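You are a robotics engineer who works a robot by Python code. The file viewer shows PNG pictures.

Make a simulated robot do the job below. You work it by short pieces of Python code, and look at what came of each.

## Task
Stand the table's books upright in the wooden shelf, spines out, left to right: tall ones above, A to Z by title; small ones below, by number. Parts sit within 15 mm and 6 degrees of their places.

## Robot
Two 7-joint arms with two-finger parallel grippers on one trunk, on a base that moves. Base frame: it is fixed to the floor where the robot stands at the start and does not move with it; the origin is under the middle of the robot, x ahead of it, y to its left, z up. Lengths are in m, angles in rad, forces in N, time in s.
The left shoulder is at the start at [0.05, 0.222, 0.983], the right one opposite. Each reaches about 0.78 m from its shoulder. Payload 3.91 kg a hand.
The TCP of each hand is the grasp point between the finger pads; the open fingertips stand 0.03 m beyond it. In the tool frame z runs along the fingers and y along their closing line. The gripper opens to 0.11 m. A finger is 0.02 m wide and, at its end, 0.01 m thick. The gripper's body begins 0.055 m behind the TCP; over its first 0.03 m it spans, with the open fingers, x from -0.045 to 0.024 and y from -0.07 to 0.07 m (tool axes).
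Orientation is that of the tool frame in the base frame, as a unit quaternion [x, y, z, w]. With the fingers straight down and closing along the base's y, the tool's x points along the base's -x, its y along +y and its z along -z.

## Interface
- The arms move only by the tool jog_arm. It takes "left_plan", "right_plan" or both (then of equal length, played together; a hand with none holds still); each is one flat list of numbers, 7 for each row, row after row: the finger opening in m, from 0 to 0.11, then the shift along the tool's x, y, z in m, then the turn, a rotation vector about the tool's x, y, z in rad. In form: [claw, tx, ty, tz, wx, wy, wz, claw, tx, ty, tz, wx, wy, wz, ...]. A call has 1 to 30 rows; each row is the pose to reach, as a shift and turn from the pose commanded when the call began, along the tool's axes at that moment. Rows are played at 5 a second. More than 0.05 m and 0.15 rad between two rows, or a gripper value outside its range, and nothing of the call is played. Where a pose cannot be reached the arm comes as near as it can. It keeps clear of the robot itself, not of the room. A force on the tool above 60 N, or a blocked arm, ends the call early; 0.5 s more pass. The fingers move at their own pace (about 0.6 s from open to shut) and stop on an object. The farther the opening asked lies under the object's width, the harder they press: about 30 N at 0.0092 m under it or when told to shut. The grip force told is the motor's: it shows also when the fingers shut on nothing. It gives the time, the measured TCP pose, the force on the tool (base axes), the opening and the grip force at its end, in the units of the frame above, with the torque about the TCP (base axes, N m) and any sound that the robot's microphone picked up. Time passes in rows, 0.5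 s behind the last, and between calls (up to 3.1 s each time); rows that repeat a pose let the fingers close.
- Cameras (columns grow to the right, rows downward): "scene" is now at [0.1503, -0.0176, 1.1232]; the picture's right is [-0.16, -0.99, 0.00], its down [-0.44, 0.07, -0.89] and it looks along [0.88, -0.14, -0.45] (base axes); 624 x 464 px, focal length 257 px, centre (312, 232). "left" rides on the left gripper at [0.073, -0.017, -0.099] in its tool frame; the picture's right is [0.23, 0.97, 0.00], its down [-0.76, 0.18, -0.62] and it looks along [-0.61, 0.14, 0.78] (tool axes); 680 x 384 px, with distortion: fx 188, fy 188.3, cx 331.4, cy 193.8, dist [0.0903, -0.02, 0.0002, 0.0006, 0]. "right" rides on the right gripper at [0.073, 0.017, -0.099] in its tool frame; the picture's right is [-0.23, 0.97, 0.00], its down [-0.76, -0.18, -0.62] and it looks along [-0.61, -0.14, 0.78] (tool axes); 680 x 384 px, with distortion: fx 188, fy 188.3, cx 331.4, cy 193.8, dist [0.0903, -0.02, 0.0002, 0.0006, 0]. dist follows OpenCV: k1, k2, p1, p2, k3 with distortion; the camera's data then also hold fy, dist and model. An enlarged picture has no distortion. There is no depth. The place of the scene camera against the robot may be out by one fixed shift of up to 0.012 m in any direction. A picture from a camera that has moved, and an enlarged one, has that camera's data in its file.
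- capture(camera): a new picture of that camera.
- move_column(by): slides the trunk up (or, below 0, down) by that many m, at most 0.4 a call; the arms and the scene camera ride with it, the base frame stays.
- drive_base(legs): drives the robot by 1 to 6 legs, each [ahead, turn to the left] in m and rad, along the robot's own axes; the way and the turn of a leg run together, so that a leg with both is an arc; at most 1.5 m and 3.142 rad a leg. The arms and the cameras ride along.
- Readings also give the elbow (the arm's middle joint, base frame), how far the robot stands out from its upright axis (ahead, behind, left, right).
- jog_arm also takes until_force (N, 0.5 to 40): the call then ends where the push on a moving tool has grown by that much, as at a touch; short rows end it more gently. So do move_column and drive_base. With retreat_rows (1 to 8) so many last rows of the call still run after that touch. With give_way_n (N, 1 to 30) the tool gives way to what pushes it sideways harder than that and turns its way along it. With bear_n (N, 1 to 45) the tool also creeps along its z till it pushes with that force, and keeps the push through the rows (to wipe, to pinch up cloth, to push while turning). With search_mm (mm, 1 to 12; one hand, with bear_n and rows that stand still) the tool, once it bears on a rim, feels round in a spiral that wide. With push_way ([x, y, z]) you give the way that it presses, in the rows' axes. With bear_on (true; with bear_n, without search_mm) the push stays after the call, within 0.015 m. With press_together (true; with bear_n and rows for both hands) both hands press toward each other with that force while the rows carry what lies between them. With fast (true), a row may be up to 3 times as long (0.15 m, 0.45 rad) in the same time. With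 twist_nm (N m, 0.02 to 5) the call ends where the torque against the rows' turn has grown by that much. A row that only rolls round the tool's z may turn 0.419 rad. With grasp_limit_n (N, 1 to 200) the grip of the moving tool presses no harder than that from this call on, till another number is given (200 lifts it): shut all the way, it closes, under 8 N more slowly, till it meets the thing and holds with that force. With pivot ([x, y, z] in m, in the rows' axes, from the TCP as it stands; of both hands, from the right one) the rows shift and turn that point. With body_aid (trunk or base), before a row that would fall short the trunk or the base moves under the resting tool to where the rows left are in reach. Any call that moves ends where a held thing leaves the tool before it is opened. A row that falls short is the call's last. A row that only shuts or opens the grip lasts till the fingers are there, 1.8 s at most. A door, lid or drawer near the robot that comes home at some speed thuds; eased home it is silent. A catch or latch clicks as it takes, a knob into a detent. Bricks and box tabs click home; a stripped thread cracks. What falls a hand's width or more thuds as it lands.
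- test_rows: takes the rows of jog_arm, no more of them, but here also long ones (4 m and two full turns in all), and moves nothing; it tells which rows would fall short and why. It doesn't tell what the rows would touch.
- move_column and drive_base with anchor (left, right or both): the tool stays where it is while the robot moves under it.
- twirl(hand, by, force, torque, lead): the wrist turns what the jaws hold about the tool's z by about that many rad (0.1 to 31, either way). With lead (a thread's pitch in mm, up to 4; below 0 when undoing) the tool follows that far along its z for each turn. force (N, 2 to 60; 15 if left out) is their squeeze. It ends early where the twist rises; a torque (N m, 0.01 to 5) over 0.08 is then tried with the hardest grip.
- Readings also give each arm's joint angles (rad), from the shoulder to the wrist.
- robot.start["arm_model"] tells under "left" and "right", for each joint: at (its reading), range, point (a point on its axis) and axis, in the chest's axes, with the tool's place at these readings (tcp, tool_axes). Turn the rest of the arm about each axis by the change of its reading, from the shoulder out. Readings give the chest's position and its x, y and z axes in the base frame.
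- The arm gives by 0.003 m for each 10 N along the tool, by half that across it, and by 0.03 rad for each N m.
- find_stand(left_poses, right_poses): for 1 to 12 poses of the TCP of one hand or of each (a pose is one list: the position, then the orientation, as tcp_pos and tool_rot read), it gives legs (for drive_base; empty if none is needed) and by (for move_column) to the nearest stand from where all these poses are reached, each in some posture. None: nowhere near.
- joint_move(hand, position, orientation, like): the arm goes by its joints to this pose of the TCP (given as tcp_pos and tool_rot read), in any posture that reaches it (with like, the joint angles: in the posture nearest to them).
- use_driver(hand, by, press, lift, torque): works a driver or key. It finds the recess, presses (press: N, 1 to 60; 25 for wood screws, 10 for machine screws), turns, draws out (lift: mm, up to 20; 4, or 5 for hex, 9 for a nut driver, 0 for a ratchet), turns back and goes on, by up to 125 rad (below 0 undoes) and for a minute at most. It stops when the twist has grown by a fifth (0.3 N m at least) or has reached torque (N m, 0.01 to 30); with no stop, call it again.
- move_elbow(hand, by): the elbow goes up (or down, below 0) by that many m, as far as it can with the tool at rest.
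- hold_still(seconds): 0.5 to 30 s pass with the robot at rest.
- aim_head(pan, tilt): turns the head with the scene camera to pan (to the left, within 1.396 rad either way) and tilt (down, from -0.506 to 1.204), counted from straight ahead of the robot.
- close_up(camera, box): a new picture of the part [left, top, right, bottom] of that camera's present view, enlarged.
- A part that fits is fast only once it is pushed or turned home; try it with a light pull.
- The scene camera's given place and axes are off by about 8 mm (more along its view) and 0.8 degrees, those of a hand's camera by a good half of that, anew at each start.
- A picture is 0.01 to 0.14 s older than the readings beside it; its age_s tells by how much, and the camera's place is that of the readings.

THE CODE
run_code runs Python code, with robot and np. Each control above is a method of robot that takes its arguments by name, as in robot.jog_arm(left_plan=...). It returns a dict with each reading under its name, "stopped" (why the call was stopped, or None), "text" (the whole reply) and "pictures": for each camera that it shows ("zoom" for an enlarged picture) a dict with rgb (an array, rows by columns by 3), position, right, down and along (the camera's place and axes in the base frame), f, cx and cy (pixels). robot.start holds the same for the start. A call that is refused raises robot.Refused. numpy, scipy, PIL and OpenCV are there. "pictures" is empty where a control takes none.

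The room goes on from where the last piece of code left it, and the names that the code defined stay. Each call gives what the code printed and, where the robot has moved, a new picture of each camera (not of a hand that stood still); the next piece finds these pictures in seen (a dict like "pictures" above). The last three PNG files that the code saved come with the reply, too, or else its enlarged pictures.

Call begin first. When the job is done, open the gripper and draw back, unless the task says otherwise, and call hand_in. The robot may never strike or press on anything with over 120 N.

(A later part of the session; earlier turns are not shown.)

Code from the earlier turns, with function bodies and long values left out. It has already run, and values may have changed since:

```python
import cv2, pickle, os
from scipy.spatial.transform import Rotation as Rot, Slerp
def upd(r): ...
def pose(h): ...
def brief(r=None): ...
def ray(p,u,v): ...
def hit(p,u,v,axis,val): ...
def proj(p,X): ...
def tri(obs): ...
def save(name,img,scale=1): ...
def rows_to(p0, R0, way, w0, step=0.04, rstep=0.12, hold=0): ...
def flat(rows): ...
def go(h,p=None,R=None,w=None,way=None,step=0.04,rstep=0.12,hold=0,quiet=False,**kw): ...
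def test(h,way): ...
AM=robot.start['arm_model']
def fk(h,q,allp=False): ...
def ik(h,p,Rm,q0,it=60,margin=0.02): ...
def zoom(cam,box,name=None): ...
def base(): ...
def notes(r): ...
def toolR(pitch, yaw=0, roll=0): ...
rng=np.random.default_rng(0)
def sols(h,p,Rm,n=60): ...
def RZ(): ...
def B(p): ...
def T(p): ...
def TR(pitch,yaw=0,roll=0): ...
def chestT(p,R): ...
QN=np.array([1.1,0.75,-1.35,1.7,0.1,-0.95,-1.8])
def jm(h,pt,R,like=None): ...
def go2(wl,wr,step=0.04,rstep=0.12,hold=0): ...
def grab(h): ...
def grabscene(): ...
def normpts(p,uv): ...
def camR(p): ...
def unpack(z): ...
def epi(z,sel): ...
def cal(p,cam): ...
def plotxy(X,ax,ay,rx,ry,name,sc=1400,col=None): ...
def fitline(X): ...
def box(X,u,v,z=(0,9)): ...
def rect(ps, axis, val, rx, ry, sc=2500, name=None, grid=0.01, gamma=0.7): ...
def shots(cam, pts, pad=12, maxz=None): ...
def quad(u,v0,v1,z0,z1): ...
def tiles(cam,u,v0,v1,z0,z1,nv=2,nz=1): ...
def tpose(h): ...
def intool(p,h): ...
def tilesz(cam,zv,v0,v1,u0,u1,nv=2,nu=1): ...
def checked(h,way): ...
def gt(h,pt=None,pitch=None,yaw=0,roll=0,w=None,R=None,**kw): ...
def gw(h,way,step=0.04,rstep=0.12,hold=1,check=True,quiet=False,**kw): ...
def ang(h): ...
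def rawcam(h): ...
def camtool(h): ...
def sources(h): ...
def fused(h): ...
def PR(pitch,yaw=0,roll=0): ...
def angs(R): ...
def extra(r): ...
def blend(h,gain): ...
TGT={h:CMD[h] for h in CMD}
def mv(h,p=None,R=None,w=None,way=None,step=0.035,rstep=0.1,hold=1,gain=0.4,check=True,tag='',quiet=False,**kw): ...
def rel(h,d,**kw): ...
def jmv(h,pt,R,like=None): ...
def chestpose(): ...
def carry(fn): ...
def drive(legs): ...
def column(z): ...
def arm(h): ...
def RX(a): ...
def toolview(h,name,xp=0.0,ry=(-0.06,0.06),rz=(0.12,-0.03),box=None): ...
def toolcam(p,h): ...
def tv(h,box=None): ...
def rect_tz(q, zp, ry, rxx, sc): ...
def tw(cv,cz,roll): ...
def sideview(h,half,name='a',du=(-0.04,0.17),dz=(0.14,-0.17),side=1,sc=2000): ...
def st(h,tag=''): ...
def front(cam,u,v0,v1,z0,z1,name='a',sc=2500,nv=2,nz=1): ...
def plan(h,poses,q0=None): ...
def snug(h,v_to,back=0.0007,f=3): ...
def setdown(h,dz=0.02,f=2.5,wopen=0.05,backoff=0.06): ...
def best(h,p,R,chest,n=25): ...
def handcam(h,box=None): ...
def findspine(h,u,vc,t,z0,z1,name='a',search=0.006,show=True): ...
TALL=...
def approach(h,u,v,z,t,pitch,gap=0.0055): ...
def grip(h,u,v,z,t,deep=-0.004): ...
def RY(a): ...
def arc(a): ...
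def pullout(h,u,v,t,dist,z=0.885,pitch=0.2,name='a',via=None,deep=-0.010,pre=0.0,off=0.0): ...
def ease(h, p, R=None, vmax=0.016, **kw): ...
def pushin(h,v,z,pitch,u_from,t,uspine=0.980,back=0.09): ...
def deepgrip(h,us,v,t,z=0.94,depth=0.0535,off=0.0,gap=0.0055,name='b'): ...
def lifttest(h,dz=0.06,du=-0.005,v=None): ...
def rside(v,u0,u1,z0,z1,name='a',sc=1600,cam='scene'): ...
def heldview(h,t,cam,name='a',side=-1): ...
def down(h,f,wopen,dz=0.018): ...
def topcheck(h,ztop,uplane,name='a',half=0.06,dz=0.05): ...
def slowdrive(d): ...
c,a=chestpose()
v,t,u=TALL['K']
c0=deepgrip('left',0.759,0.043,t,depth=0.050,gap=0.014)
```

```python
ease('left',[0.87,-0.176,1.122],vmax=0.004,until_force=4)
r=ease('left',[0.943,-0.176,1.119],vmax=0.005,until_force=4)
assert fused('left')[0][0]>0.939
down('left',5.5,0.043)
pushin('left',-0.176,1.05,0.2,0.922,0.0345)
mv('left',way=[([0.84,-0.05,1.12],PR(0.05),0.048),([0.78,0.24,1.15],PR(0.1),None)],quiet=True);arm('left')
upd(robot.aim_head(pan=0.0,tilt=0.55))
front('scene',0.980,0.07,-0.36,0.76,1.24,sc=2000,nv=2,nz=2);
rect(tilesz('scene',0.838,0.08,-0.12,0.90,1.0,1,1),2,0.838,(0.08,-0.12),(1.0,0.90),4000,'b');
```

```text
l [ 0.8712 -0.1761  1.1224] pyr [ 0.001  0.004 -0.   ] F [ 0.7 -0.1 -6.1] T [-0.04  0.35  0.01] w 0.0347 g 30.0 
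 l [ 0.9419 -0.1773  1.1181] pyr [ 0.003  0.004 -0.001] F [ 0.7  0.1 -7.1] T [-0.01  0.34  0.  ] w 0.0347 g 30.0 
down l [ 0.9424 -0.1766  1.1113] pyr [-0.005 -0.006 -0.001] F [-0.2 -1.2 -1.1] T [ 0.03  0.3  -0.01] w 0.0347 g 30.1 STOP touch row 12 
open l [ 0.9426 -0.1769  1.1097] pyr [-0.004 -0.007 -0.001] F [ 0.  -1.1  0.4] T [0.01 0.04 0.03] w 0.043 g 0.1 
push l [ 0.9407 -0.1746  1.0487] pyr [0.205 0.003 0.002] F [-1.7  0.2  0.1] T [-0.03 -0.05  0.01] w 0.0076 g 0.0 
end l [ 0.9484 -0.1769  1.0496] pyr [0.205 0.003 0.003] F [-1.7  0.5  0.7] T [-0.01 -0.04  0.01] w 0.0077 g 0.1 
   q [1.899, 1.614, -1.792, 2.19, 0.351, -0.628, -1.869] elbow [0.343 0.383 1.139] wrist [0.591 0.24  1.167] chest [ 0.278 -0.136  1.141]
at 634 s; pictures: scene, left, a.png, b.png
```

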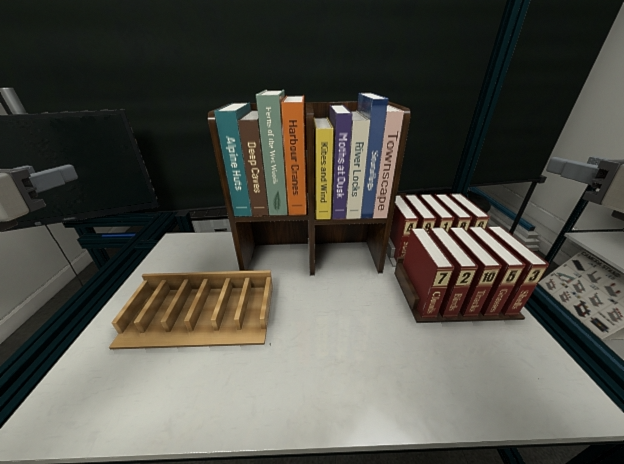

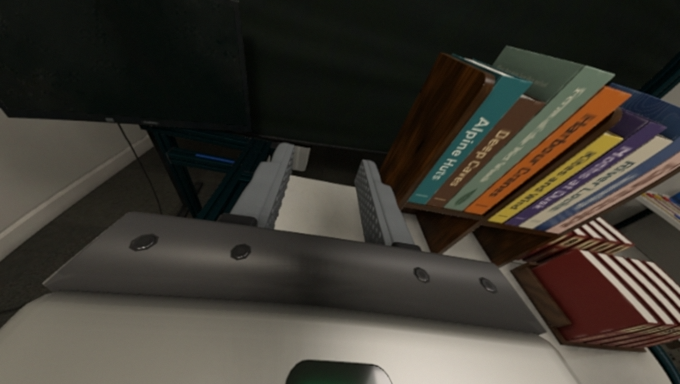

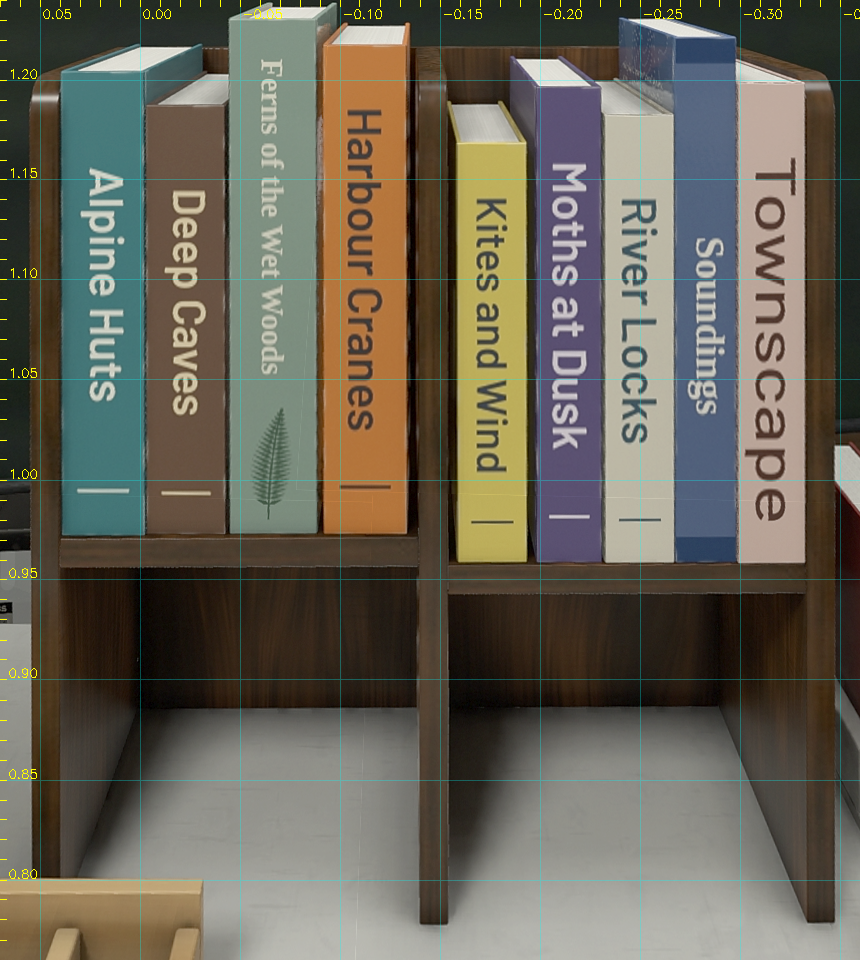

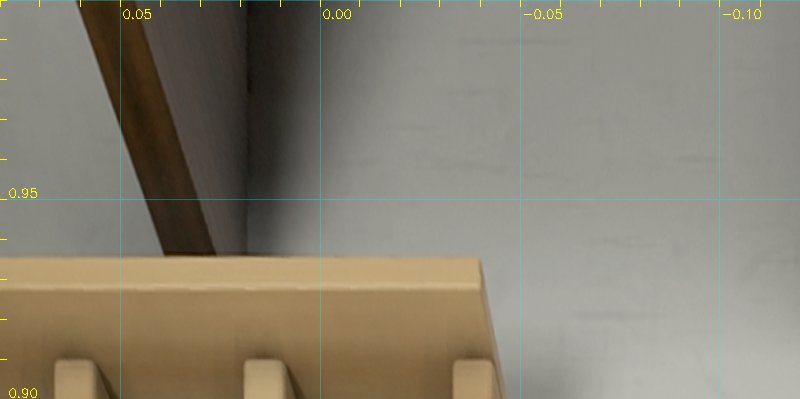

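```python
def best2(h,p,R,chest,yaw,n=14):
    D=Rot.from_euler('z',yaw);pc=D.inv().apply(np.array(p)-np.array(chest));out=[];rg=np.array(AM[h]['range'])
    for i in range(n):
        q,e=ik(h,pc,(D.inv()*R).as_matrix(),QN+rng.normal(0,0.3,7))
        if e<1e-3: out.append((np.min(np.r_[q-rg[:,0],rg[:,1]-q]),q,D.apply(fk(h,q,True)[2][3])+chest))
    if not out:return None
    m,q,e=max(out,key=lambda a:a[0]);return float(round(m,2)),q.round(2).tolist(),e.round(2).tolist()
keys=([0.755,-0.41,0.905],[0.755,-0.6,0.905],[0.79,-0.41,1.07],[0.79,-0.6,1.07],[0.80,-0.3,0.9],[0.80,-0.073,0.9],[0.95,0.023,0.88],[1.015,-0.60,0.905],[1.015,-0.41,0.905],[0.99,-0.6,1.07])
for ch,yaw in(([0.30,-0.135,1.05],0.0),([0.30,-0.135,1.05],0.2),([0.33,-0.135,1.08],0.15)):
    print(ch,yaw)
    for p in keys: print('  ',p,best2('right',p,PR(0.5),ch,yaw))
```

```text
[0.3, -0.135, 1.05] 0.0
   [0.755, -0.41, 0.905] (0.11, [1.18, 1.37, -1.39, 2.4, 0.33, -1.06, -1.77], [0.42, -0.65, 1.02])
   [0.755, -0.6, 0.905] (0.49, [0.9, 1.79, -1.19, 2.02, 0.71, -0.3, -2.18], [0.32, -0.65, 1.08])
   [0.79, -0.41, 1.07] (0.31, [1.8, 1.25, -1.39, 2.21, 0.97, -1.24, -2.1], [0.46, -0.63, 1.08])
   [0.79, -0.6, 1.07] (0.21, [0.69, 1.66, -0.37, 1.86, 1.41, -0.83, -2.79], [0.35, -0.65, 1.08])
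   [0.8, -0.3, 0.9] (0.29, [1.12, 0.87, -1.3, 2.23, 0.26, -1.39, -1.8], [0.54, -0.57, 0.96])
   [0.8, -0.073, 0.9] (0.37, [1.44, 0.08, -1.64, 1.75, 0.37, -1.64, -1.47], [0.65, -0.36, 1.01])
   [0.95, 0.023, 0.88] None
   [1.015, -0.6, 0.905] (0.02, [1.81, 0.7, -2.54, 0.78, 0.06, 0.19, -0.94], [0.58, -0.54, 1.09])
   [1.015, -0.41, 0.905] (0.89, [1.51, 0.7, -1.66, 1.21, 0.71, -0.61, -2.12], [0.59, -0.53, 1.03])
   [0.99, -0.6, 1.07] None
[0.3, -0.135, 1.05] 0.2
   [0.755, -0.41, 0.905] None
   [0.755, -0.6, 0.905] (0.42, [0.86, 2.13, -1.39, 2.1, -0.2, -0.15, -1.18], [0.34, -0.62, 1.15])
   [0.79, -0.41, 1.07] (0.17, [1.61, 1.58, -1.13, 2.34, 1.02, -1.3, -2.15], [0.47, -0.63, 1.06])
   [0.79, -0.6, 1.07] (0.14, [1.21, 2.04, -0.98, 1.95, 1.57, -0.71, -2.86], [0.34, -0.63, 1.1])
   [0.8, -0.3, 0.9] (0.12, [1.18, 1.18, -1.4, 2.4, 0.26, -1.41, -1.63], [0.57, -0.58, 1.0])
   [0.8, -0.073, 0.9] (0.3, [1.6, 0.29, -1.8, 1.93, 0.5, -1.71, -1.25], [0.69, -0.35, 1.05])
   [0.95, 0.023, 0.88] (0.32, [1.42, -0.09, -1.61, 0.94, 0.38, -1.22, -1.64], [0.67, -0.24, 1.0])
   [1.015, -0.6, 0.905] None
   [1.015, -0.41, 0.905] (0.94, [1.43, 1.06, -1.55, 1.46, 0.62, -0.69, -2.06], [0.6, -0.56, 1.03])
   [0.99, -0.6, 1.07] None
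[0.33, -0.135, 1.08] 0.15
   [0.755, -0.41, 0.905] None
   [0.755, -0.6, 0.905] (0.38, [1.04, 2.08, -1.58, 2.13, -0.21, -0.18, -1.29], [0.34, -0.63, 1.15])
   [0.79, -0.41, 1.07] (0.06, [1.71, 1.6, -1.32, 2.46, 0.95, -1.25, -2.06], [0.47, -0.64, 1.09])
   [0.79, -0.6, 1.07] (0.17, [1.16, 2.09, -1.05, 2.05, 1.55, -0.57, -2.83], [0.34, -0.63, 1.14])
   [0.8, -0.3, 0.9] (0.09, [1.18, 1.12, -1.56, 2.43, 0.13, -1.44, -1.54], [0.59, -0.58, 1.02])
   [0.8, -0.073, 0.9] (0.23, [0.67, 0.08, -1.05, 1.95, -0.38, -1.78, -2.09], [0.6, -0.32, 0.85])
   [0.95, 0.023, 0.88] (0.27, [1.29, -0.14, -1.53, 0.98, 0.22, -1.27, -1.64], [0.68, -0.25, 1.0])
   [1.015, -0.6, 0.905] (0.22, [1.71, 1.21, -2.08, 1.17, 1.44, -0.18, -2.78], [0.57, -0.6, 1.09])
   [1.015, -0.41, 0.905] (0.97, [1.38, 1.04, -1.59, 1.54, 0.49, -0.69, -1.92], [0.61, -0.57, 1.05])
   [0.99, -0.6, 1.07] (0.06, [1.99, 1.33, -1.83, 1.31, 1.45, -0.68, -2.94], [0.54, -0.62, 1.11])
at 634 s; pictures: none, as the robot has not moved
```

```python
c,a=chestpose()
drive([[0,0.26-a],[-0.22,0],[0,-0.52]])
c,a=chestpose();d=(0.275-c[0])/np.cos(a)
drive([[d,0]]);c,a=chestpose();drive([[0,-a]])
c,a=chestpose()
if abs(a)>0.02:drive([[0,-a]])
column(1.04)
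st('left');st('right');arm('left');arm('right')
upd(robot.aim_head(pan=-0.3,tilt=0.55))
```

```text
chest [ 0.0662 -0.1926  1.1398] -0.267
chest [ 0.2682 -0.2476  1.1405] -0.278
chest [ 0.268  -0.2475  1.1406] 0.002
chest [ 0.2679 -0.2489  1.0394] 0.002
 l [0.7638 0.1336 1.0471] pyr [0.097 0.02  0.   ] F [ 0.4  0.2 -0.4] T [-0.02 -0.02  0.  ] w 0.0478 g 0.0 
 r [ 0.7545 -0.6266  1.052 ] pyr [0.097 0.013 0.001] F [ 0.   0.3 -0.3] T [-0.01  0.06  0.01] w 0.0457 g 0.1 
   q [1.901, 1.614, -1.796, 2.196, 0.347, -0.632, -1.868] elbow [0.325 0.271 1.037] wrist [0.575 0.13  1.065] chest [ 0.268 -0.249  1.039]
   q [1.321, 1.656, -1.216, 2.225, 0.365, -0.588, -1.847] elbow [ 0.314 -0.769  1.048] wrist [ 0.566 -0.629  1.07 ] chest [ 0.268 -0.249  1.039]
at 645 s; pictures: scene, right, left
```

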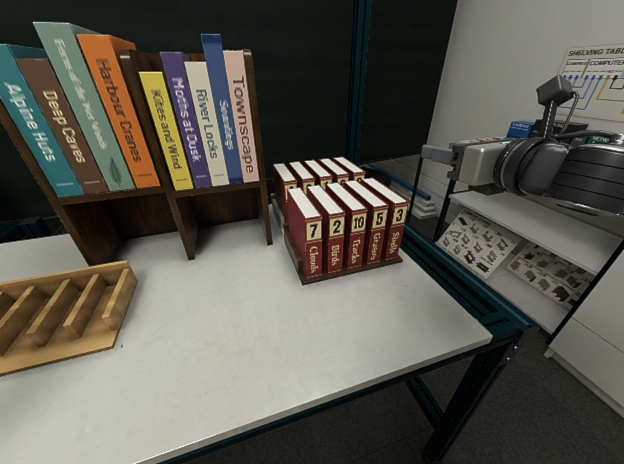

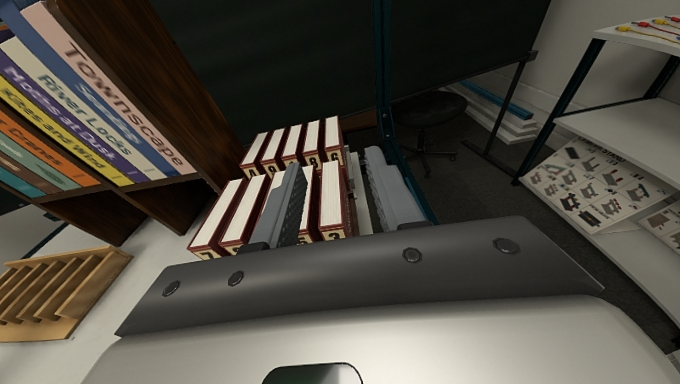

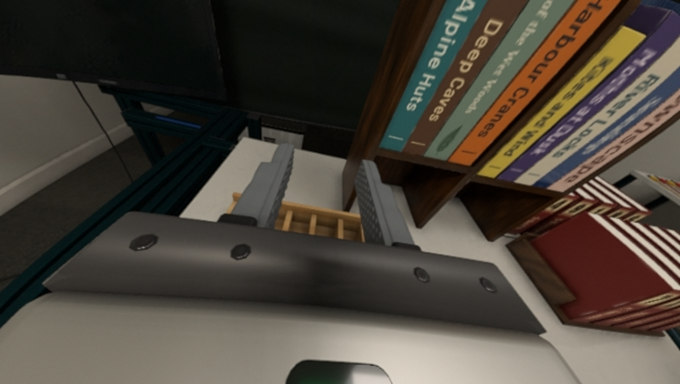

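```python
SM={7:(-0.408,0.814),2:(-0.4555,0.814),10:(-0.503,0.814),5:(-0.5508,0.814),3:(-0.5987,0.814),4:(-0.412,1.012),9:(-0.460,1.012),1:(-0.508,1.012),8:(-0.5557,1.012),6:(-0.6036,1.012)}
TS=0.033;PS=0.45;ZS=0.905;TIP=0.03*np.cos(PS)+0.01*np.sin(PS)
def picksmall(h,v,u,pull=0.025,z=ZS,depth=0.034,gap=0.0055,name='a',pitch=PS):
    tip=0.03*np.cos(pitch)+0.01*np.sin(pitch)
    mv(h,[u-0.058,v,z],PR(pitch),w=TS+gap,quiet=True)
    mv(h,[u-0.046,v,z],step=0.008,hold=2,quiet=True)
    c0=findspine(h,u,v,TS,z-0.002,z+0.028,name=name);assert abs(c0-v)<0.0045
    mv(h,[u-0.040,c0,z],step=0.004,hold=2,quiet=True)
    if pull:
        grip(h,u,c0,z,TS,deep=0.018-tip)
        rel(h,[-pull,0,0.0003],step=0.004,gain=0.2,hold=2,tag='pulled')
        mv(h,w=TS+0.0055,hold=2,gain=0,quiet=True)
    mv(h,[u-pull+depth-tip,c0,z],step=0.006,gain=0,hold=2,tag='in')
    r=mv(h,w=0.0,hold=2,gain=0,tag='grip');assert abs(r[h+'_gripper_width']-TS)<0.003
    return c0
mv('right',[0.755,-0.52,0.97],PR(PS),quiet=True)
c0=picksmall('right',*SM[10]);arm('right')
r=lifttest('right',dz=0.02,du=-0.002)
def smallview(h,cam='scene',name='b',side=1):
    p=fused(h)[0];return rside(p[1]+side*TS/2,p[0]-0.04,p[0]+0.18,p[2]-0.15,p[2]+0.06,name=name,cam=cam,sc=2000)
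```

```text
spine centre -0.5037 (expected -0.5030) tool -0.5045 score 88
in r [ 0.8007 -0.5032  0.9045] pyr [ 0.448 -0.005 -0.001] F [-0.3  0.6  0.8] T [ 0.01 -0.04 -0.01] w 0.0388 g 0.2 
grip r [ 0.8005 -0.5027  0.9049] pyr [ 0.448 -0.002 -0.   ] F [ 0.1 -0.3  0.3] T [-0.01  0.02  0.03] w 0.0332 g 30.3 
pulled r [ 0.7753 -0.5033  0.904 ] pyr [ 0.453 -0.003 -0.   ] F [-0.2  0.4 -0.6] T [-0.02  0.07  0.02] w 0.0332 g 29.6 
in r [ 0.7908 -0.5028  0.9063] pyr [ 0.453 -0.002 -0.001] F [ 0.1  0.9 -1.1] T [-0.04  0.01  0.01] w 0.0379 g 0.0 
grip r [ 0.7906 -0.5028  0.9063] pyr [ 0.453 -0.002 -0.001] F [ 1.  -0.4  0.1] T [-0.04  0.02  0.02] w 0.0334 g 30.2 
   q [1.194, 1.155, -1.325, 2.18, 0.342, -1.073, -1.843] elbow [ 0.45  -0.736  0.992] wrist [ 0.62  -0.503  0.989] chest [ 0.269 -0.25   1.038]
lift r [ 0.7888 -0.5034  0.9245] pyr [ 0.451 -0.005 -0.002] F [-0.7  0.3 -4.2] T [0.03 0.33 0.  ] w 0.0334 g 29.8
at 660 s; pictures: scene, right, a.png
```

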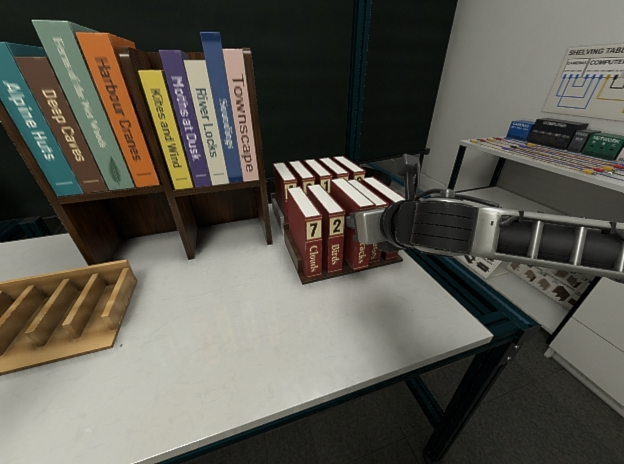

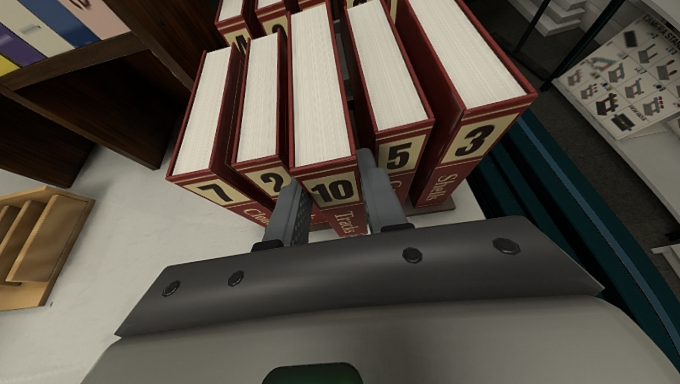

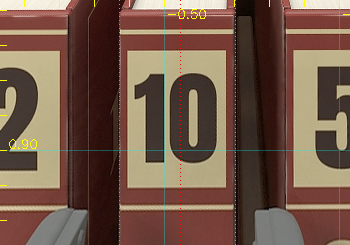

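```python
ease('right',[0.795,c0,1.072],vmax=0.016,quiet=True)
ease('right',[0.80,-0.305,1.072],vmax=0.018,quiet=True)
ease('right',[0.815,-0.305,0.905],vmax=0.016);arm('right')
mv('left',[0.76,0.06,1.02],PR(0.1,-0.5),quiet=True)
smallview('right','left');
upd(robot.aim_head(pan=0.0,tilt=0.55))
```

```text
r [ 0.8136 -0.3035  0.9069] pyr [ 0.454 -0.003  0.002] F [ 0.1 -0.7 -3.9] T [0.   0.32 0.01] w 0.0334 g 30.4 
   q [1.351, 0.468, -1.503, 1.922, 0.264, -1.477, -1.656] elbow [ 0.587 -0.586  0.983] wrist [ 0.642 -0.303  0.99 ] chest [ 0.268 -0.248  1.042]
at 674 s; pictures: scene, right, left, b.png
```

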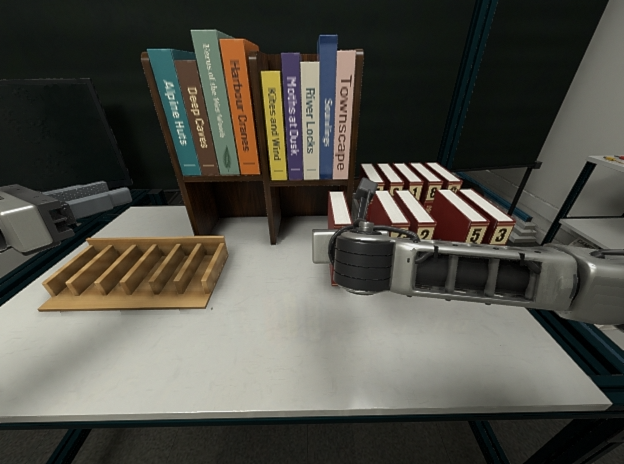

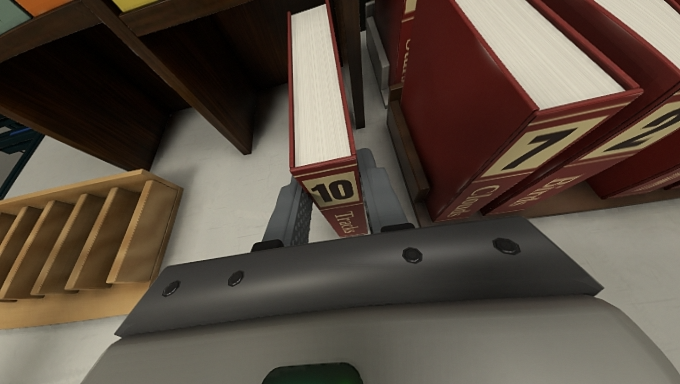

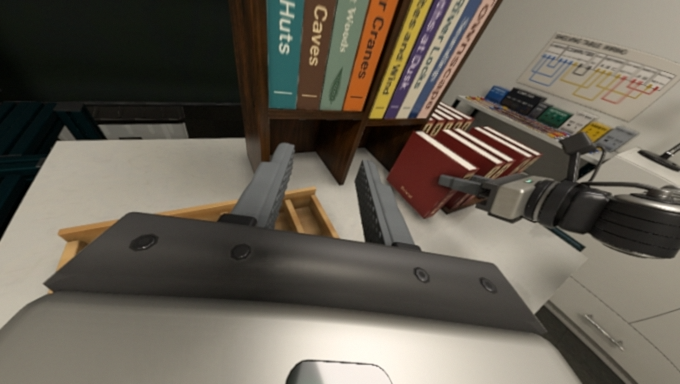

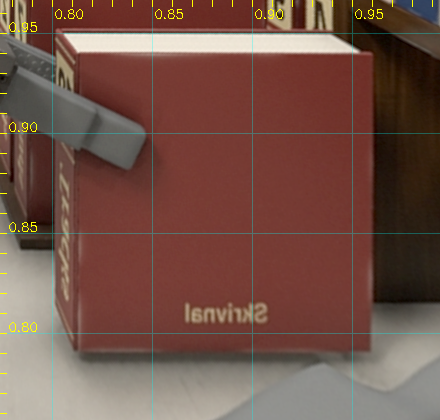

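```python
def insertsmall(h,v,z,guard=4,u1=0.9415):
    ease(h,[0.82,v,z],vmax=0.004,quiet=True,hold=2)
    ease(h,[0.85,v,z],vmax=0.004,until_force=guard,tag='enter')
    assert fused(h)[0][0]>0.843,'blocked at the mouth'
    ease(h,[u1,v,z],vmax=0.005,until_force=guard,tag='ins')
    assert fused(h)[0][0]>u1-0.006,'blocked'
def pushsmall(h,v,z=0.875,u_from=0.94):
    pushin(h,v,z,0.42,u_from,TS,uspine=0.980,back=0.10)
insertsmall('right',-0.306,0.9032)
snug('right',-0.322,f=3)
down('right',3.5,0.041)
pushsmall('right',TGT['right'][0][1]);arm('right')
```

```text
enter r [ 0.8503 -0.3065  0.9033] pyr [0.447 0.007 0.003] F [ 0.3 -0.  -4.8] T [-0.    0.34 -0.03] w 0.0334 g 29.9 
ins r [ 0.9415 -0.3079  0.9036] pyr [ 0.452 -0.001 -0.002] F [ 0.3  0.5 -4.6] T [ 0.02  0.33 -0.02] w 0.0334 g 30.3 
side r [ 0.9409 -0.3164  0.9029] pyr [ 0.452  0.003 -0.001] F [-0.7  1.8 -4.2] T [0.04 0.43 0.18] w 0.0334 g 30.5 STOP touch row 10 
down r [ 0.9423 -0.3147  0.8975] pyr [ 0.444 -0.005 -0.001] F [-0.4 -0.4 -2. ] T [-0.01  0.23  0.05] w 0.0334 g 30.1 STOP touch row 9 
open r [ 0.9418 -0.314   0.8975] pyr [ 0.443 -0.004 -0.   ] F [-0.7 -0.3  0.7] T [ 0.01 -0.03  0.04] w 0.0413 g 0.1 
push r [ 0.9407 -0.3154  0.875 ] pyr [ 0.423 -0.004 -0.001] F [-1.7  0.8 -0.9] T [-0.02  0.05  0.05] w 0.0068 g 0.4 
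end r [ 0.9491 -0.3156  0.8759] pyr [ 0.421  0.005 -0.   ] F [-0.8 -0.4  0.7] T [ 0.01  0.   -0.02] w 0.0068 g 0.0 
   q [1.299, 0.478, -1.499, 1.796, 0.187, -1.33, -1.682] elbow [ 0.582 -0.589  0.97 ] wrist [ 0.675 -0.316  0.965] chest [ 0.267 -0.248  1.042]
at 700 s; pictures: scene, right
```

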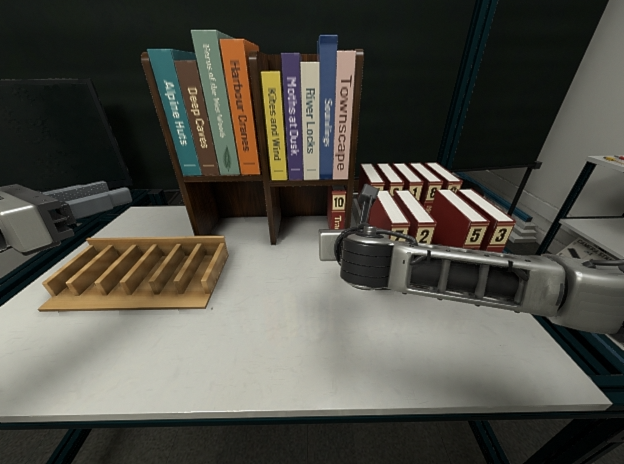

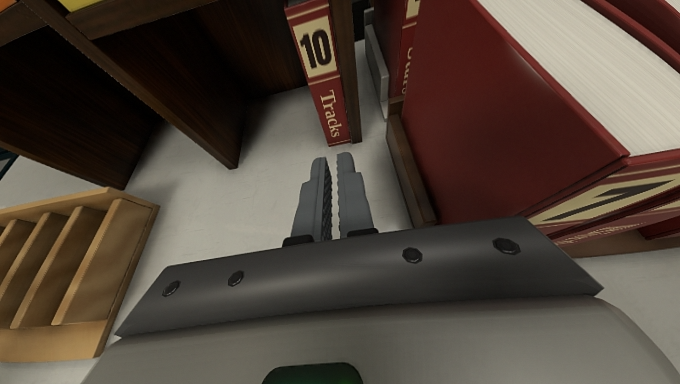

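```python
def to_rack(v,u=0.755,z=0.97):
    p=TGT['right'][0]
    mv('right',way=[([min(p[0],0.77),p[1],max(p[2],0.93)],None,None),([0.765,p[1],1.0],PR(PS),TS+0.0055),([u,v,1.0 if u<0.8 else 1.03],None,None)],quiet=True)
def stage(c0,v,u=0.792):
    ease('right',[0.795,c0,1.072],vmax=0.018,quiet=True)
    ease('right',[u,v,1.072],vmax=0.022,quiet=True)
    ease('right',[u,v,0.906],vmax=0.016);
    down('right',3.5,0.046)
    p=fused('right')[0]
    rel('right',[-0.05,0,0.01],step=0.012,quiet=True)
    return p[1],p[0]+TIP-0.034
mv('left',[0.76,0.10,1.03],PR(0.2,-0.4),quiet=True)
to_rack(SM[5][0])
c0=picksmall('right',*SM[5])
r=lifttest('right',dz=0.05,du=-0.002)
vA,uA=stage(c0,-0.17);print(vA,uA);arm('right')
```

```text
spine centre -0.5509 (expected -0.5508) tool -0.5530 score 65
in r [ 0.7891 -0.5509  0.9046] pyr [ 0.45  -0.001  0.   ] F [-0.7 -0.  -0.4] T [-0.02 -0.02 -0.01] w 0.0388 g 0.1 STOP touch row 5 
Traceback (most recent call last):
  File "code76", line 15, in <module>
    c0=picksmall('right',*SM[5])
  File "code73", line 11, in picksmall
    grip(h,u,c0,z,TS,deep=0.018-tip)
    ~~~~^^^^^^^^^^^^^^^^^^^^^^^^^^^^
  File "code41", line 5, in grip
    assert not r['stopped'] or fused(h)[0][0]>u+deep-0.006,'blocked'
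           ^^^^^^^^^^^^^^^^^^^^^^^^^^^^^^^^^^^^^^^^^^^^^^^
AssertionError: blocked
at 709 s; pictures: scene, right, left, a.png
```

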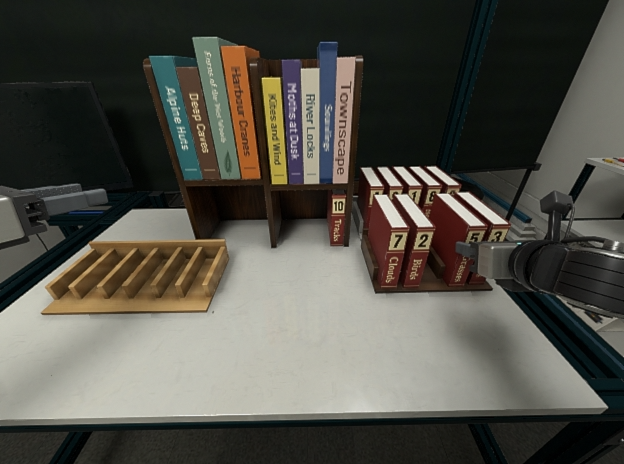

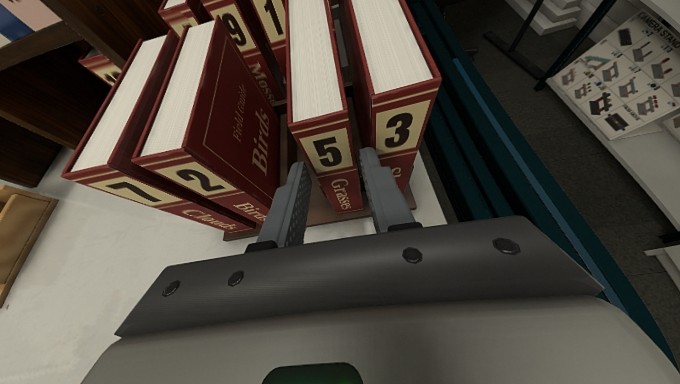

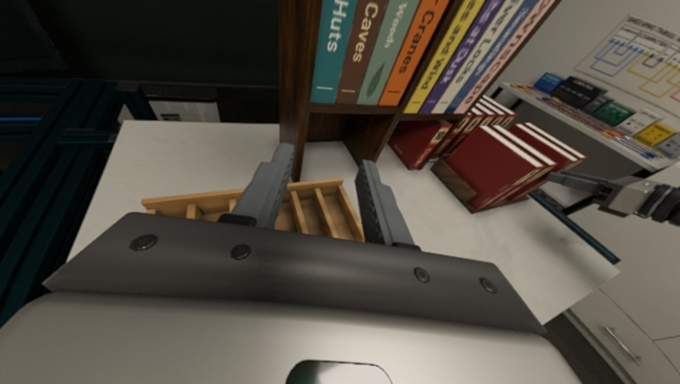

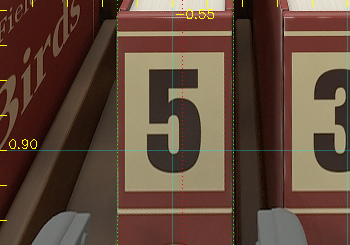

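```python
c=handcam('right',[250,80,450,220]);p=fused('right')[0]
a=rect(c,0,0.814,(p[1]+0.05,p[1]-0.05),(0.94,0.87),6000)
q=tv('right',[250,80,450,220]);b=rect(q,0,0.010,(-0.05,0.05),(0.05,-0.02),6000)
n=min(len(a),len(b));save('a',np.hstack([a[:n],b[:n]]));print(p)
```

```text
[ 0.7891 -0.5509  0.9046]
at 709 s; pictures: a.png
```

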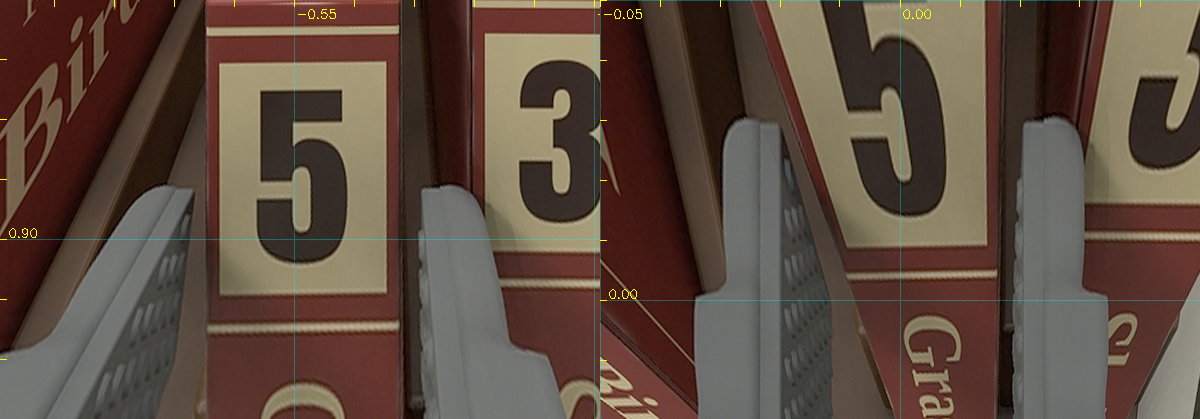

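```python
def picksmall(h,v,u,pull=0.025,z=ZS,depth=0.034,gap=0.0055,off=0.0,name='a',pitch=PS):
    tip=0.03*np.cos(pitch)+0.01*np.sin(pitch)
    mv(h,[u-0.058,v,z],PR(pitch),w=TS+gap,quiet=True)
    mv(h,[u-0.046,v+off,z],step=0.008,hold=2,quiet=True)
    c0=findspine(h,u,v,TS,z-0.002,z+0.028,name=name);assert abs(c0-v)<0.0045
    mv(h,[u-0.040,c0+off,z],step=0.004,hold=2,quiet=True)
    if pull:
        grip(h,u,c0+off,z,TS,deep=0.016-tip)
        mv(h,[u+0.016-tip-pull,c0,z+0.0003],step=0.004,gain=0.2,hold=2,tag='pulled')
        mv(h,w=TS+gap,hold=2,gain=0,quiet=True)
    mv(h,[u-pull+depth-tip,c0+off,z],step=0.006,gain=0,hold=2,tag='in')
    r=mv(h,w=0.0,hold=2,gain=0,tag='grip');assert abs(r[h+'_gripper_width']-TS)<0.003
    return c0
mv('right',[0.768,-0.550,ZS],PR(PS),step=0.005)
c0=picksmall('right',*SM[5],off=0.0015,pull=0.028)
r=lifttest('right',dz=0.05,du=-0.002,v=c0)
vA,uA=stage(c0,-0.17);print(vA,uA);arm('right')
```

```text
r [ 0.7664 -0.549   0.9039] pyr [ 0.449 -0.001 -0.001] F [-0.5 -1.3 -0.1] T [0.   0.   0.01] w 0.0388 g 0.0 
spine centre -0.5508 (expected -0.5508) tool -0.5497 score 45
in r [ 0.7905 -0.551   0.9052] pyr [ 0.45  -0.001 -0.001] F [-0.2  1.2  1.2] T [-0.    0.01  0.  ] w 0.0388 g 0.0 STOP touch row 5 
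Traceback (most recent call last):
  File "code78", line 16, in <module>
    c0=picksmall('right',*SM[5],off=0.0015,pull=0.028)
  File "code78", line 9, in picksmall
    grip(h,u,c0+off,z,TS,deep=0.016-tip)
    ~~~~^^^^^^^^^^^^^^^^^^^^^^^^^^^^^^^^
  File "code41", line 5, in grip
    assert not r['stopped'] or fused(h)[0][0]>u+deep-0.006,'blocked'
           ^^^^^^^^^^^^^^^^^^^^^^^^^^^^^^^^^^^^^^^^^^^^^^^
AssertionError: blocked
at 715 s; pictures: scene, a.png
```

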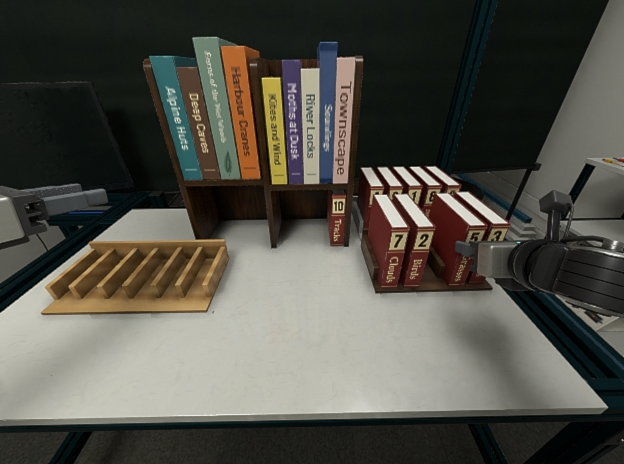

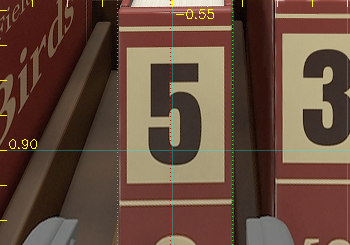

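```python
def picksmall(h,v,u,pull=0.025,z=ZS,depth=0.034,gap=0.004,off=0.0,name='a',pitch=PS):
    tip=0.03*np.cos(pitch)+0.01*np.sin(pitch)
    mv(h,[u-0.064,v+off,z],PR(pitch),w=TS+gap,quiet=True)
    mv(h,[u-0.046,v+off,z],step=0.005,hold=2,quiet=True,gain=0.6)
    c0=findspine(h,u,v,TS,z-0.002,z+0.028,name=name);assert abs(c0-v)<0.0045
    mv(h,[u-0.036,c0+off,z],step=0.003,hold=2,gain=0.6,tag='near')
    if pull:
        mv(h,[u+0.016-tip,c0+off,z],step=0.004,until_force=4,gain=0,tag='in')
        assert fused(h)[0][0]>u+0.010-tip,'blocked'
        p=fused(h)[0]
        r=mv(h,[TGT[h][0][0],c0,z],w=0.0,hold=2,gain=0,tag='grip');assert abs(r[h+'_gripper_width']-TS)<0.003
        mv(h,[p[0]-pull,c0,z+0.0003],step=0.004,gain=0.2,hold=2,tag='pulled')
        mv(h,w=TS+gap,hold=2,gain=0,quiet=True)
    mv(h,[u-pull+depth-tip,c0+off,z],step=0.006,gain=0,hold=2,tag='in')
    r=mv(h,[u-pull+depth-tip,c0,z],w=0.0,hold=2,gain=0,tag='grip');assert abs(r[h+'_gripper_width']-TS)<0.003
    return c0
mv('right',[0.768,-0.550,ZS],PR(PS),step=0.005,quiet=True)
c0=picksmall('right',*SM[5],off=0.001,pull=0.028)
r=lifttest('right',dz=0.05,du=-0.002,v=c0)
vA,uA=stage(c0,-0.17);print(vA,uA);arm('right')
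```

```text
spine centre -0.5552 (expected -0.5508) tool -0.5492 score 49
near r [ 0.7775 -0.5538  0.9047] pyr [0.447 0.    0.   ] F [-0.4  0.4  0.1] T [ 0.02 -0.03  0.  ] w 0.0369 g 0.0 
in r [ 0.7905 -0.5545  0.9041] pyr [0.447 0.002 0.   ] F [-0.4 -0.2  0. ] T [-0.02 -0.02 -0.02] w 0.0369 g 0.0 STOP touch row 6 
Traceback (most recent call last):
  File "code79", line 19, in <module>
    c0=picksmall('right',*SM[5],off=0.001,pull=0.028)
  File "code79", line 10, in picksmall
    assert fused(h)[0][0]>u+0.010-tip,'blocked'
           ^^^^^^^^^^^^^^^^^^^^^^^^^^
AssertionError: blocked
at 721 s; pictures: scene, right, a.png
```

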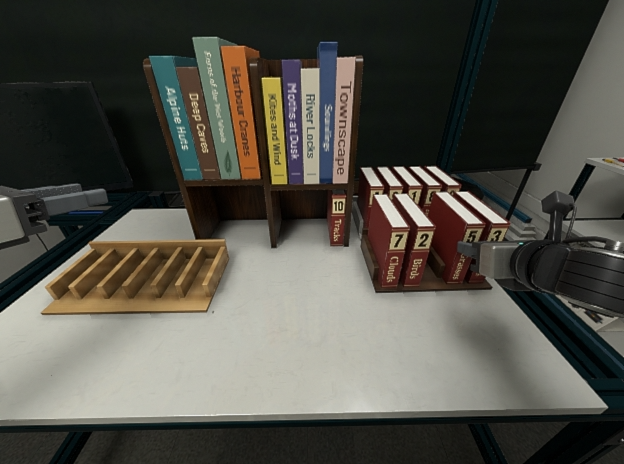

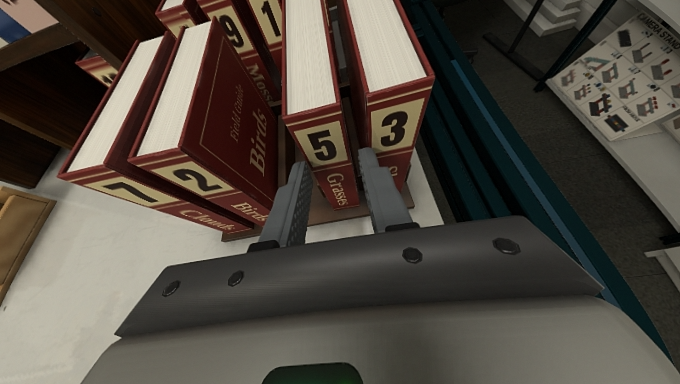

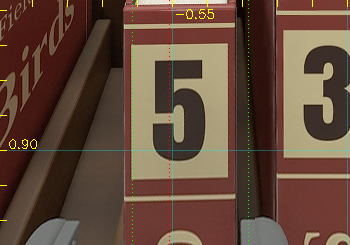

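```python
def findlabel(h,u,vc,zb=0.788,name='a',half=0.075,allb=False):
    p,R=fused(h);zc=zb+0.119
    full=toolcam(robot.capture(camera=h)['pictures'][h],h)
    pts=np.array(quad(u,vc+half,vc-half,zc-0.035,zc+0.04));uv=proj(full,R.inv().apply(pts-p))
    b=[max(0,uv[:,0].min()-3),max(0,uv[:,1].min()-3),min(680,uv[:,0].max()+3),min(384,uv[:,1].max()+3)]
    c=handcam(h,b);sc=5000
    im=rect(c,0,u,(vc+half,vc-half),(zc+0.04,zc-0.035),sc,grid=0,gamma=1.0);f=cv2.GaussianBlur(im,(0,0),1.0).astype(float)
    x0=int(half*sc);g=f[...,1]
    hi=np.percentile(g[int(0.025*sc):int(0.055*sc),x0-60:x0+60],85)
    m=((g>0.62*hi)&(f[...,2]<0.88*g)&(f[...,0]>g*0.98)).astype(np.uint8)
    m=cv2.morphologyEx(m,cv2.MORPH_OPEN,np.ones((3,3),np.uint8))
    n,lab,stt,_=cv2.connectedComponentsWithStats(m);out=[];sh=(255*(im/255.)**0.7).astype(np.uint8)
    for i in range(1,n):
        x,y,w,hh,a=stt[i]
        if not(0.024<w/sc<0.033 and 0.032<hh/sc<0.046):continue
        mm=lab==i;rows=[r for r in range(y+15,y+hh-15)];cols=[k for k in range(x+12,x+w-12)]
        L=np.median([np.argmax(mm[r]) for r in rows]);Rr=np.median([mm.shape[1]-np.argmax(mm[r,::-1]) for r in rows])
        Tp=np.median([np.argmax(mm[:,k]) for k in cols]);Bt=np.median([mm.shape[0]-np.argmax(mm[::-1,k]) for k in cols])
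        X=np.array([u,vc+half-(L+Rr)/2/sc,zc+0.04-(Tp+Bt)/2/sc]);o=c['position'];X=o+(X-o)*(zc-o[2])/(X[2]-o[2])
        out.append((X[1],X[0],(Rr-L)/sc));cv2.rectangle(sh,(int(L),int(Tp)),(int(Rr),int(Bt)),(0,255,0),1)
    save(name,sh,0.6)
    out.sort(key=lambda a:abs(a[0]-vc));print('labels (v,u,w)',np.round(out,4).tolist(),'tool',p[1].round(4))
    assert out and abs(out[0][0]-vc)<0.006 and abs(out[0][1]-u)<0.012,'label not where expected'
    return out if allb else out[0][:2]
mv('right',[0.765,-0.551,ZS],PR(PS),step=0.005,hold=2)
findlabel('right',0.818,-0.551)
```

```text
r [ 0.7652 -0.5518  0.9052] pyr [ 0.456  0.002 -0.001] F [-0.5  0.3  0.6] T [ 0.02  0.03 -0.03] w 0.0369 g 0.0 
labels (v,u,w) [[-0.5513, 0.8252, 0.027], [-0.5989, 0.8263, 0.0268]] tool -0.5518
at 723 s; pictures: scene, right, a.png
```

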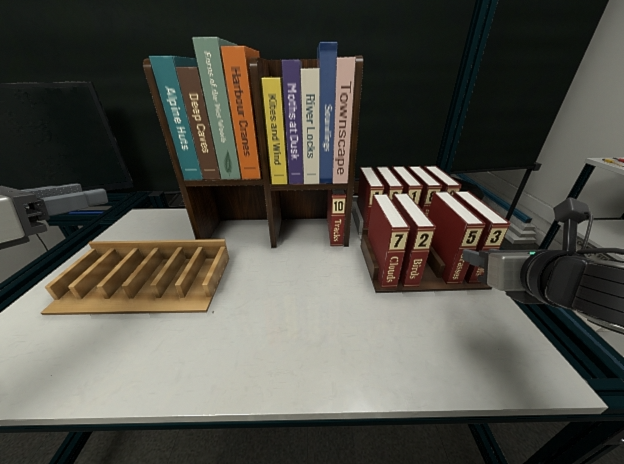

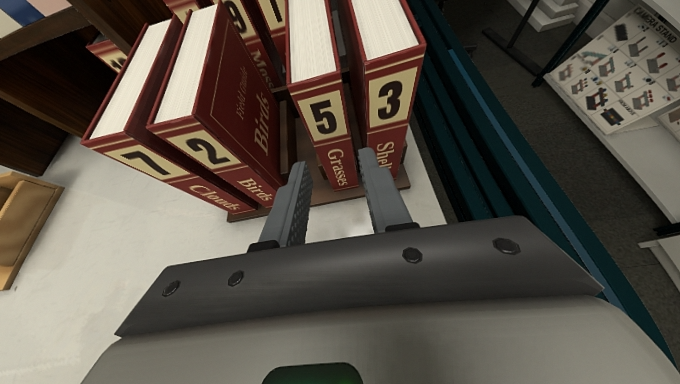

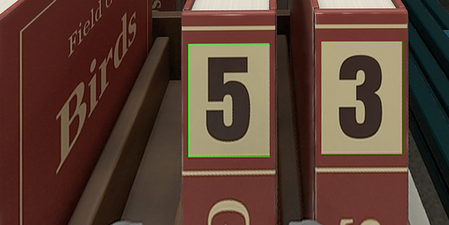

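```python
def picksmall(h,v,u,pull=0.025,z=None,depth=0.034,gap=0.0038,name='a',pitch=PS,zb=0.788):
    tip=0.03*np.cos(pitch)+0.01*np.sin(pitch);z=zb+0.117 if z is None else z
    mv(h,[u-0.068,v,z],PR(pitch),w=TS+gap,quiet=True)
    mv(h,[u-0.052,v,z],step=0.005,hold=2,quiet=True,gain=0.6)
    c0,u=findlabel(h,u,v,zb,name=name)
    mv(h,[u-0.038,c0,z],step=0.003,hold=2,gain=0.7,tag='near')
    if pull:
        mv(h,[u+0.016-tip,c0,z],step=0.004,until_force=3,gain=0,tag='in')
        assert fused(h)[0][0]>u+0.010-tip,'blocked'
        p=fused(h)[0]
        r=mv(h,w=0.0,hold=2,gain=0,tag='grip');assert abs(r[h+'_gripper_width']-TS)<0.003
        mv(h,[p[0]-pull,c0,z+0.0003],step=0.004,gain=0.2,hold=2,tag='pulled')
        mv(h,w=TS+gap,hold=2,gain=0,quiet=True)
    mv(h,[u-pull+depth-tip,c0,z],step=0.006,gain=0,hold=2,tag='in')
    r=mv(h,w=0.0,hold=2,gain=0,tag='grip');assert abs(r[h+'_gripper_width']-TS)<0.003
    return c0
c0=picksmall('right',-0.5513,0.825,pull=0.03)
r=lifttest('right',dz=0.05,du=-0.002,v=c0)
vA,uA=stage(c0,-0.17);print(vA,uA);arm('right')
```

```text
labels (v,u,w) [[-0.5513, 0.8247, 0.0288], [-0.5988, 0.8255, 0.0286]] tool -0.5518
near r [ 0.7864 -0.5522  0.9045] pyr [ 0.446  0.    -0.001] F [ 0.2 -0.2  0.4] T [ 0.02 -0.03  0.  ] w 0.0369 g 0.1 
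in r [ 0.8095 -0.5503  0.904 ] pyr [0.457 0.002 0.   ] F [0.5 0.7 0.6] T [ 0.04  0.01 -0.04] w 0.0369 g 0.1 
grip r [ 0.8093 -0.551   0.904 ] pyr [0.457 0.001 0.   ] F [-0.1 -0.1  0.6] T [0.03 0.02 0.01] w 0.0334 g 30.4 
pulled r [ 0.7791 -0.5501  0.904 ] pyr [0.46  0.004 0.001] F [ 0.5 -0.  -0.7] T [-0.02  0.05  0.03] w 0.0334 g 30.1 
in r [ 0.797  -0.5512  0.9041] pyr [ 0.45  -0.005  0.001] F [0.1 0.  0.4] T [ 0.01  0.03 -0.02] w 0.0372 g 0.0 
grip r [ 0.797  -0.5508  0.9042] pyr [ 0.45  -0.004 -0.   ] F [-0.9 -0.5  0.7] T [0.01 0.01 0.05] w 0.0335 g 30.0 
lift r [ 0.7963 -0.5503  0.9536] pyr [ 0.455 -0.001  0.004] F [ 0.5  0.6 -4.2] T [-0.03  0.32 -0.02] w 0.0335 g 29.8 
 r [ 0.7919 -0.1701  0.9048] pyr [0.453 0.002 0.002] F [-0.1  0.2 -5.6] T [-0.02  0.34 -0.02] w 0.0335 g 29.8 
down r [ 0.7919 -0.1701  0.8964] pyr [ 0.449 -0.005  0.   ] F [ 0.5 -0.3 -2.3] T [-0.06  0.24  0.04] w 0.0335 g 30.0 STOP touch row 14 
open r [ 0.7918 -0.17    0.8965] pyr [ 0.449 -0.005  0.   ] F [ 0.7 -0.1 -0.1] T [-0.02  0.    0.01] w 0.0461 g 0.0 
-0.17004530817690763 0.7891148452202357
   q [1.391, 0.017, -1.625, 1.791, 0.272, -1.758, -1.463] elbow [ 0.611 -0.455  0.997] wrist [ 0.57  -0.17   0.989] chest [ 0.268 -0.249  1.051]
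at 756 s; pictures: scene, right, a.png
```

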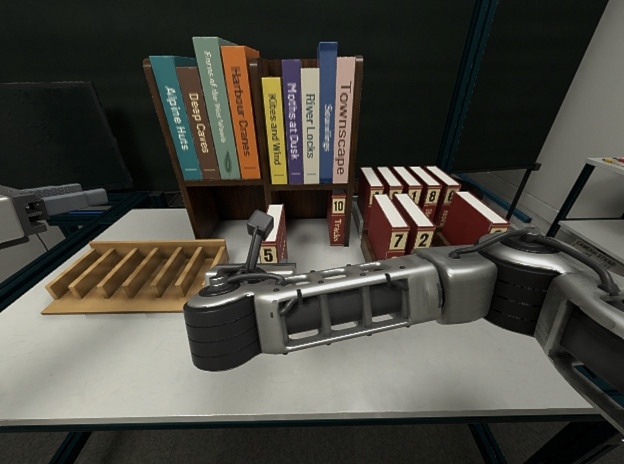

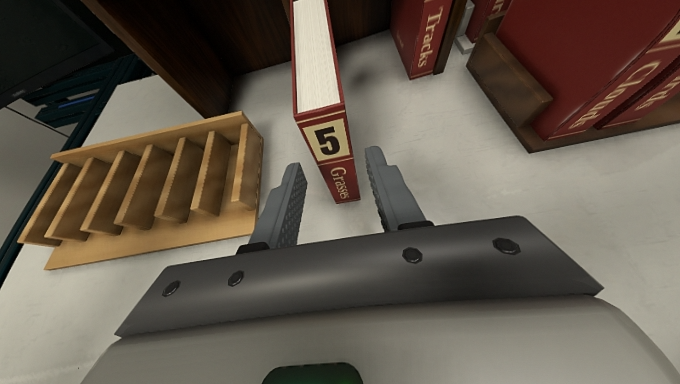

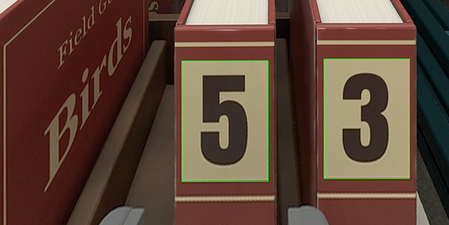

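```python
mv('right',way=[([0.745,-0.30,0.92],None,None),([0.746,-0.4555,0.905],None,TS+0.0038)],quiet=True);arm('right')
def lefttake(v,u,depth=0.034):
    mv('left',way=[([0.745,0.02,0.97],PR(PS),TS+0.012),([0.73,v,0.93],None,None)],quiet=True)
    c0=picksmall('left',v,u,pull=0,gap=0.012,zb=0.780,depth=depth);arm('left')
    lifttest('left',dz=0.0065,du=0)
    return c0
c0=lefttake(vA,uA)
ease('left',[0.815,-0.110,0.9035],vmax=0.01)
smallview('left','right',side=-1);
```

```text
q [1.386, 1.079, -1.642, 2.332, 0.208, -1.253, -1.6] elbow [ 0.474 -0.723  1.021] wrist [ 0.577 -0.456  0.985] chest [ 0.268 -0.249  1.051]
labels (v,u,w) [[-0.169, 0.7876, 0.029]] tool -0.1705
near l [ 0.75   -0.1697  0.8967] pyr [0.448 0.003 0.001] F [ 0.3 -0.1 -0.2] T [-0.02  0.02 -0.03] w 0.0447 g 0.0 
in l [ 0.7913 -0.1693  0.8965] pyr [ 0.452 -0.005 -0.002] F [-0.2  0.5  0.4] T [-0.    0.01 -0.03] w 0.0447 g 0.0 
grip l [ 0.7913 -0.1693  0.8964] pyr [ 0.452 -0.005 -0.002] F [ 0.9 -0.8 -0.6] T [-0.01 -0.    0.01] w 0.0333 g 30.5 
   q [1.478, 0.555, -1.714, 2.033, 0.284, -1.438, -1.482] elbow [0.578 0.115 1.022] wrist [ 0.62  -0.168  0.98 ] chest [ 0.267 -0.248  1.049]
lift l [ 0.7908 -0.1689  0.9025] pyr [ 0.464 -0.005 -0.004] F [-0.1  0.3 -4.4] T [-0.    0.3   0.03] w 0.0333 g 30.2 
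 l [ 0.8155 -0.1091  0.9021] pyr [ 0.451 -0.004 -0.003] F [-0.5  0.2 -5. ] T [0.01 0.33 0.03] w 0.0333 g 30.1
at 771 s; pictures: scene, right, left, a.png, b.png
```

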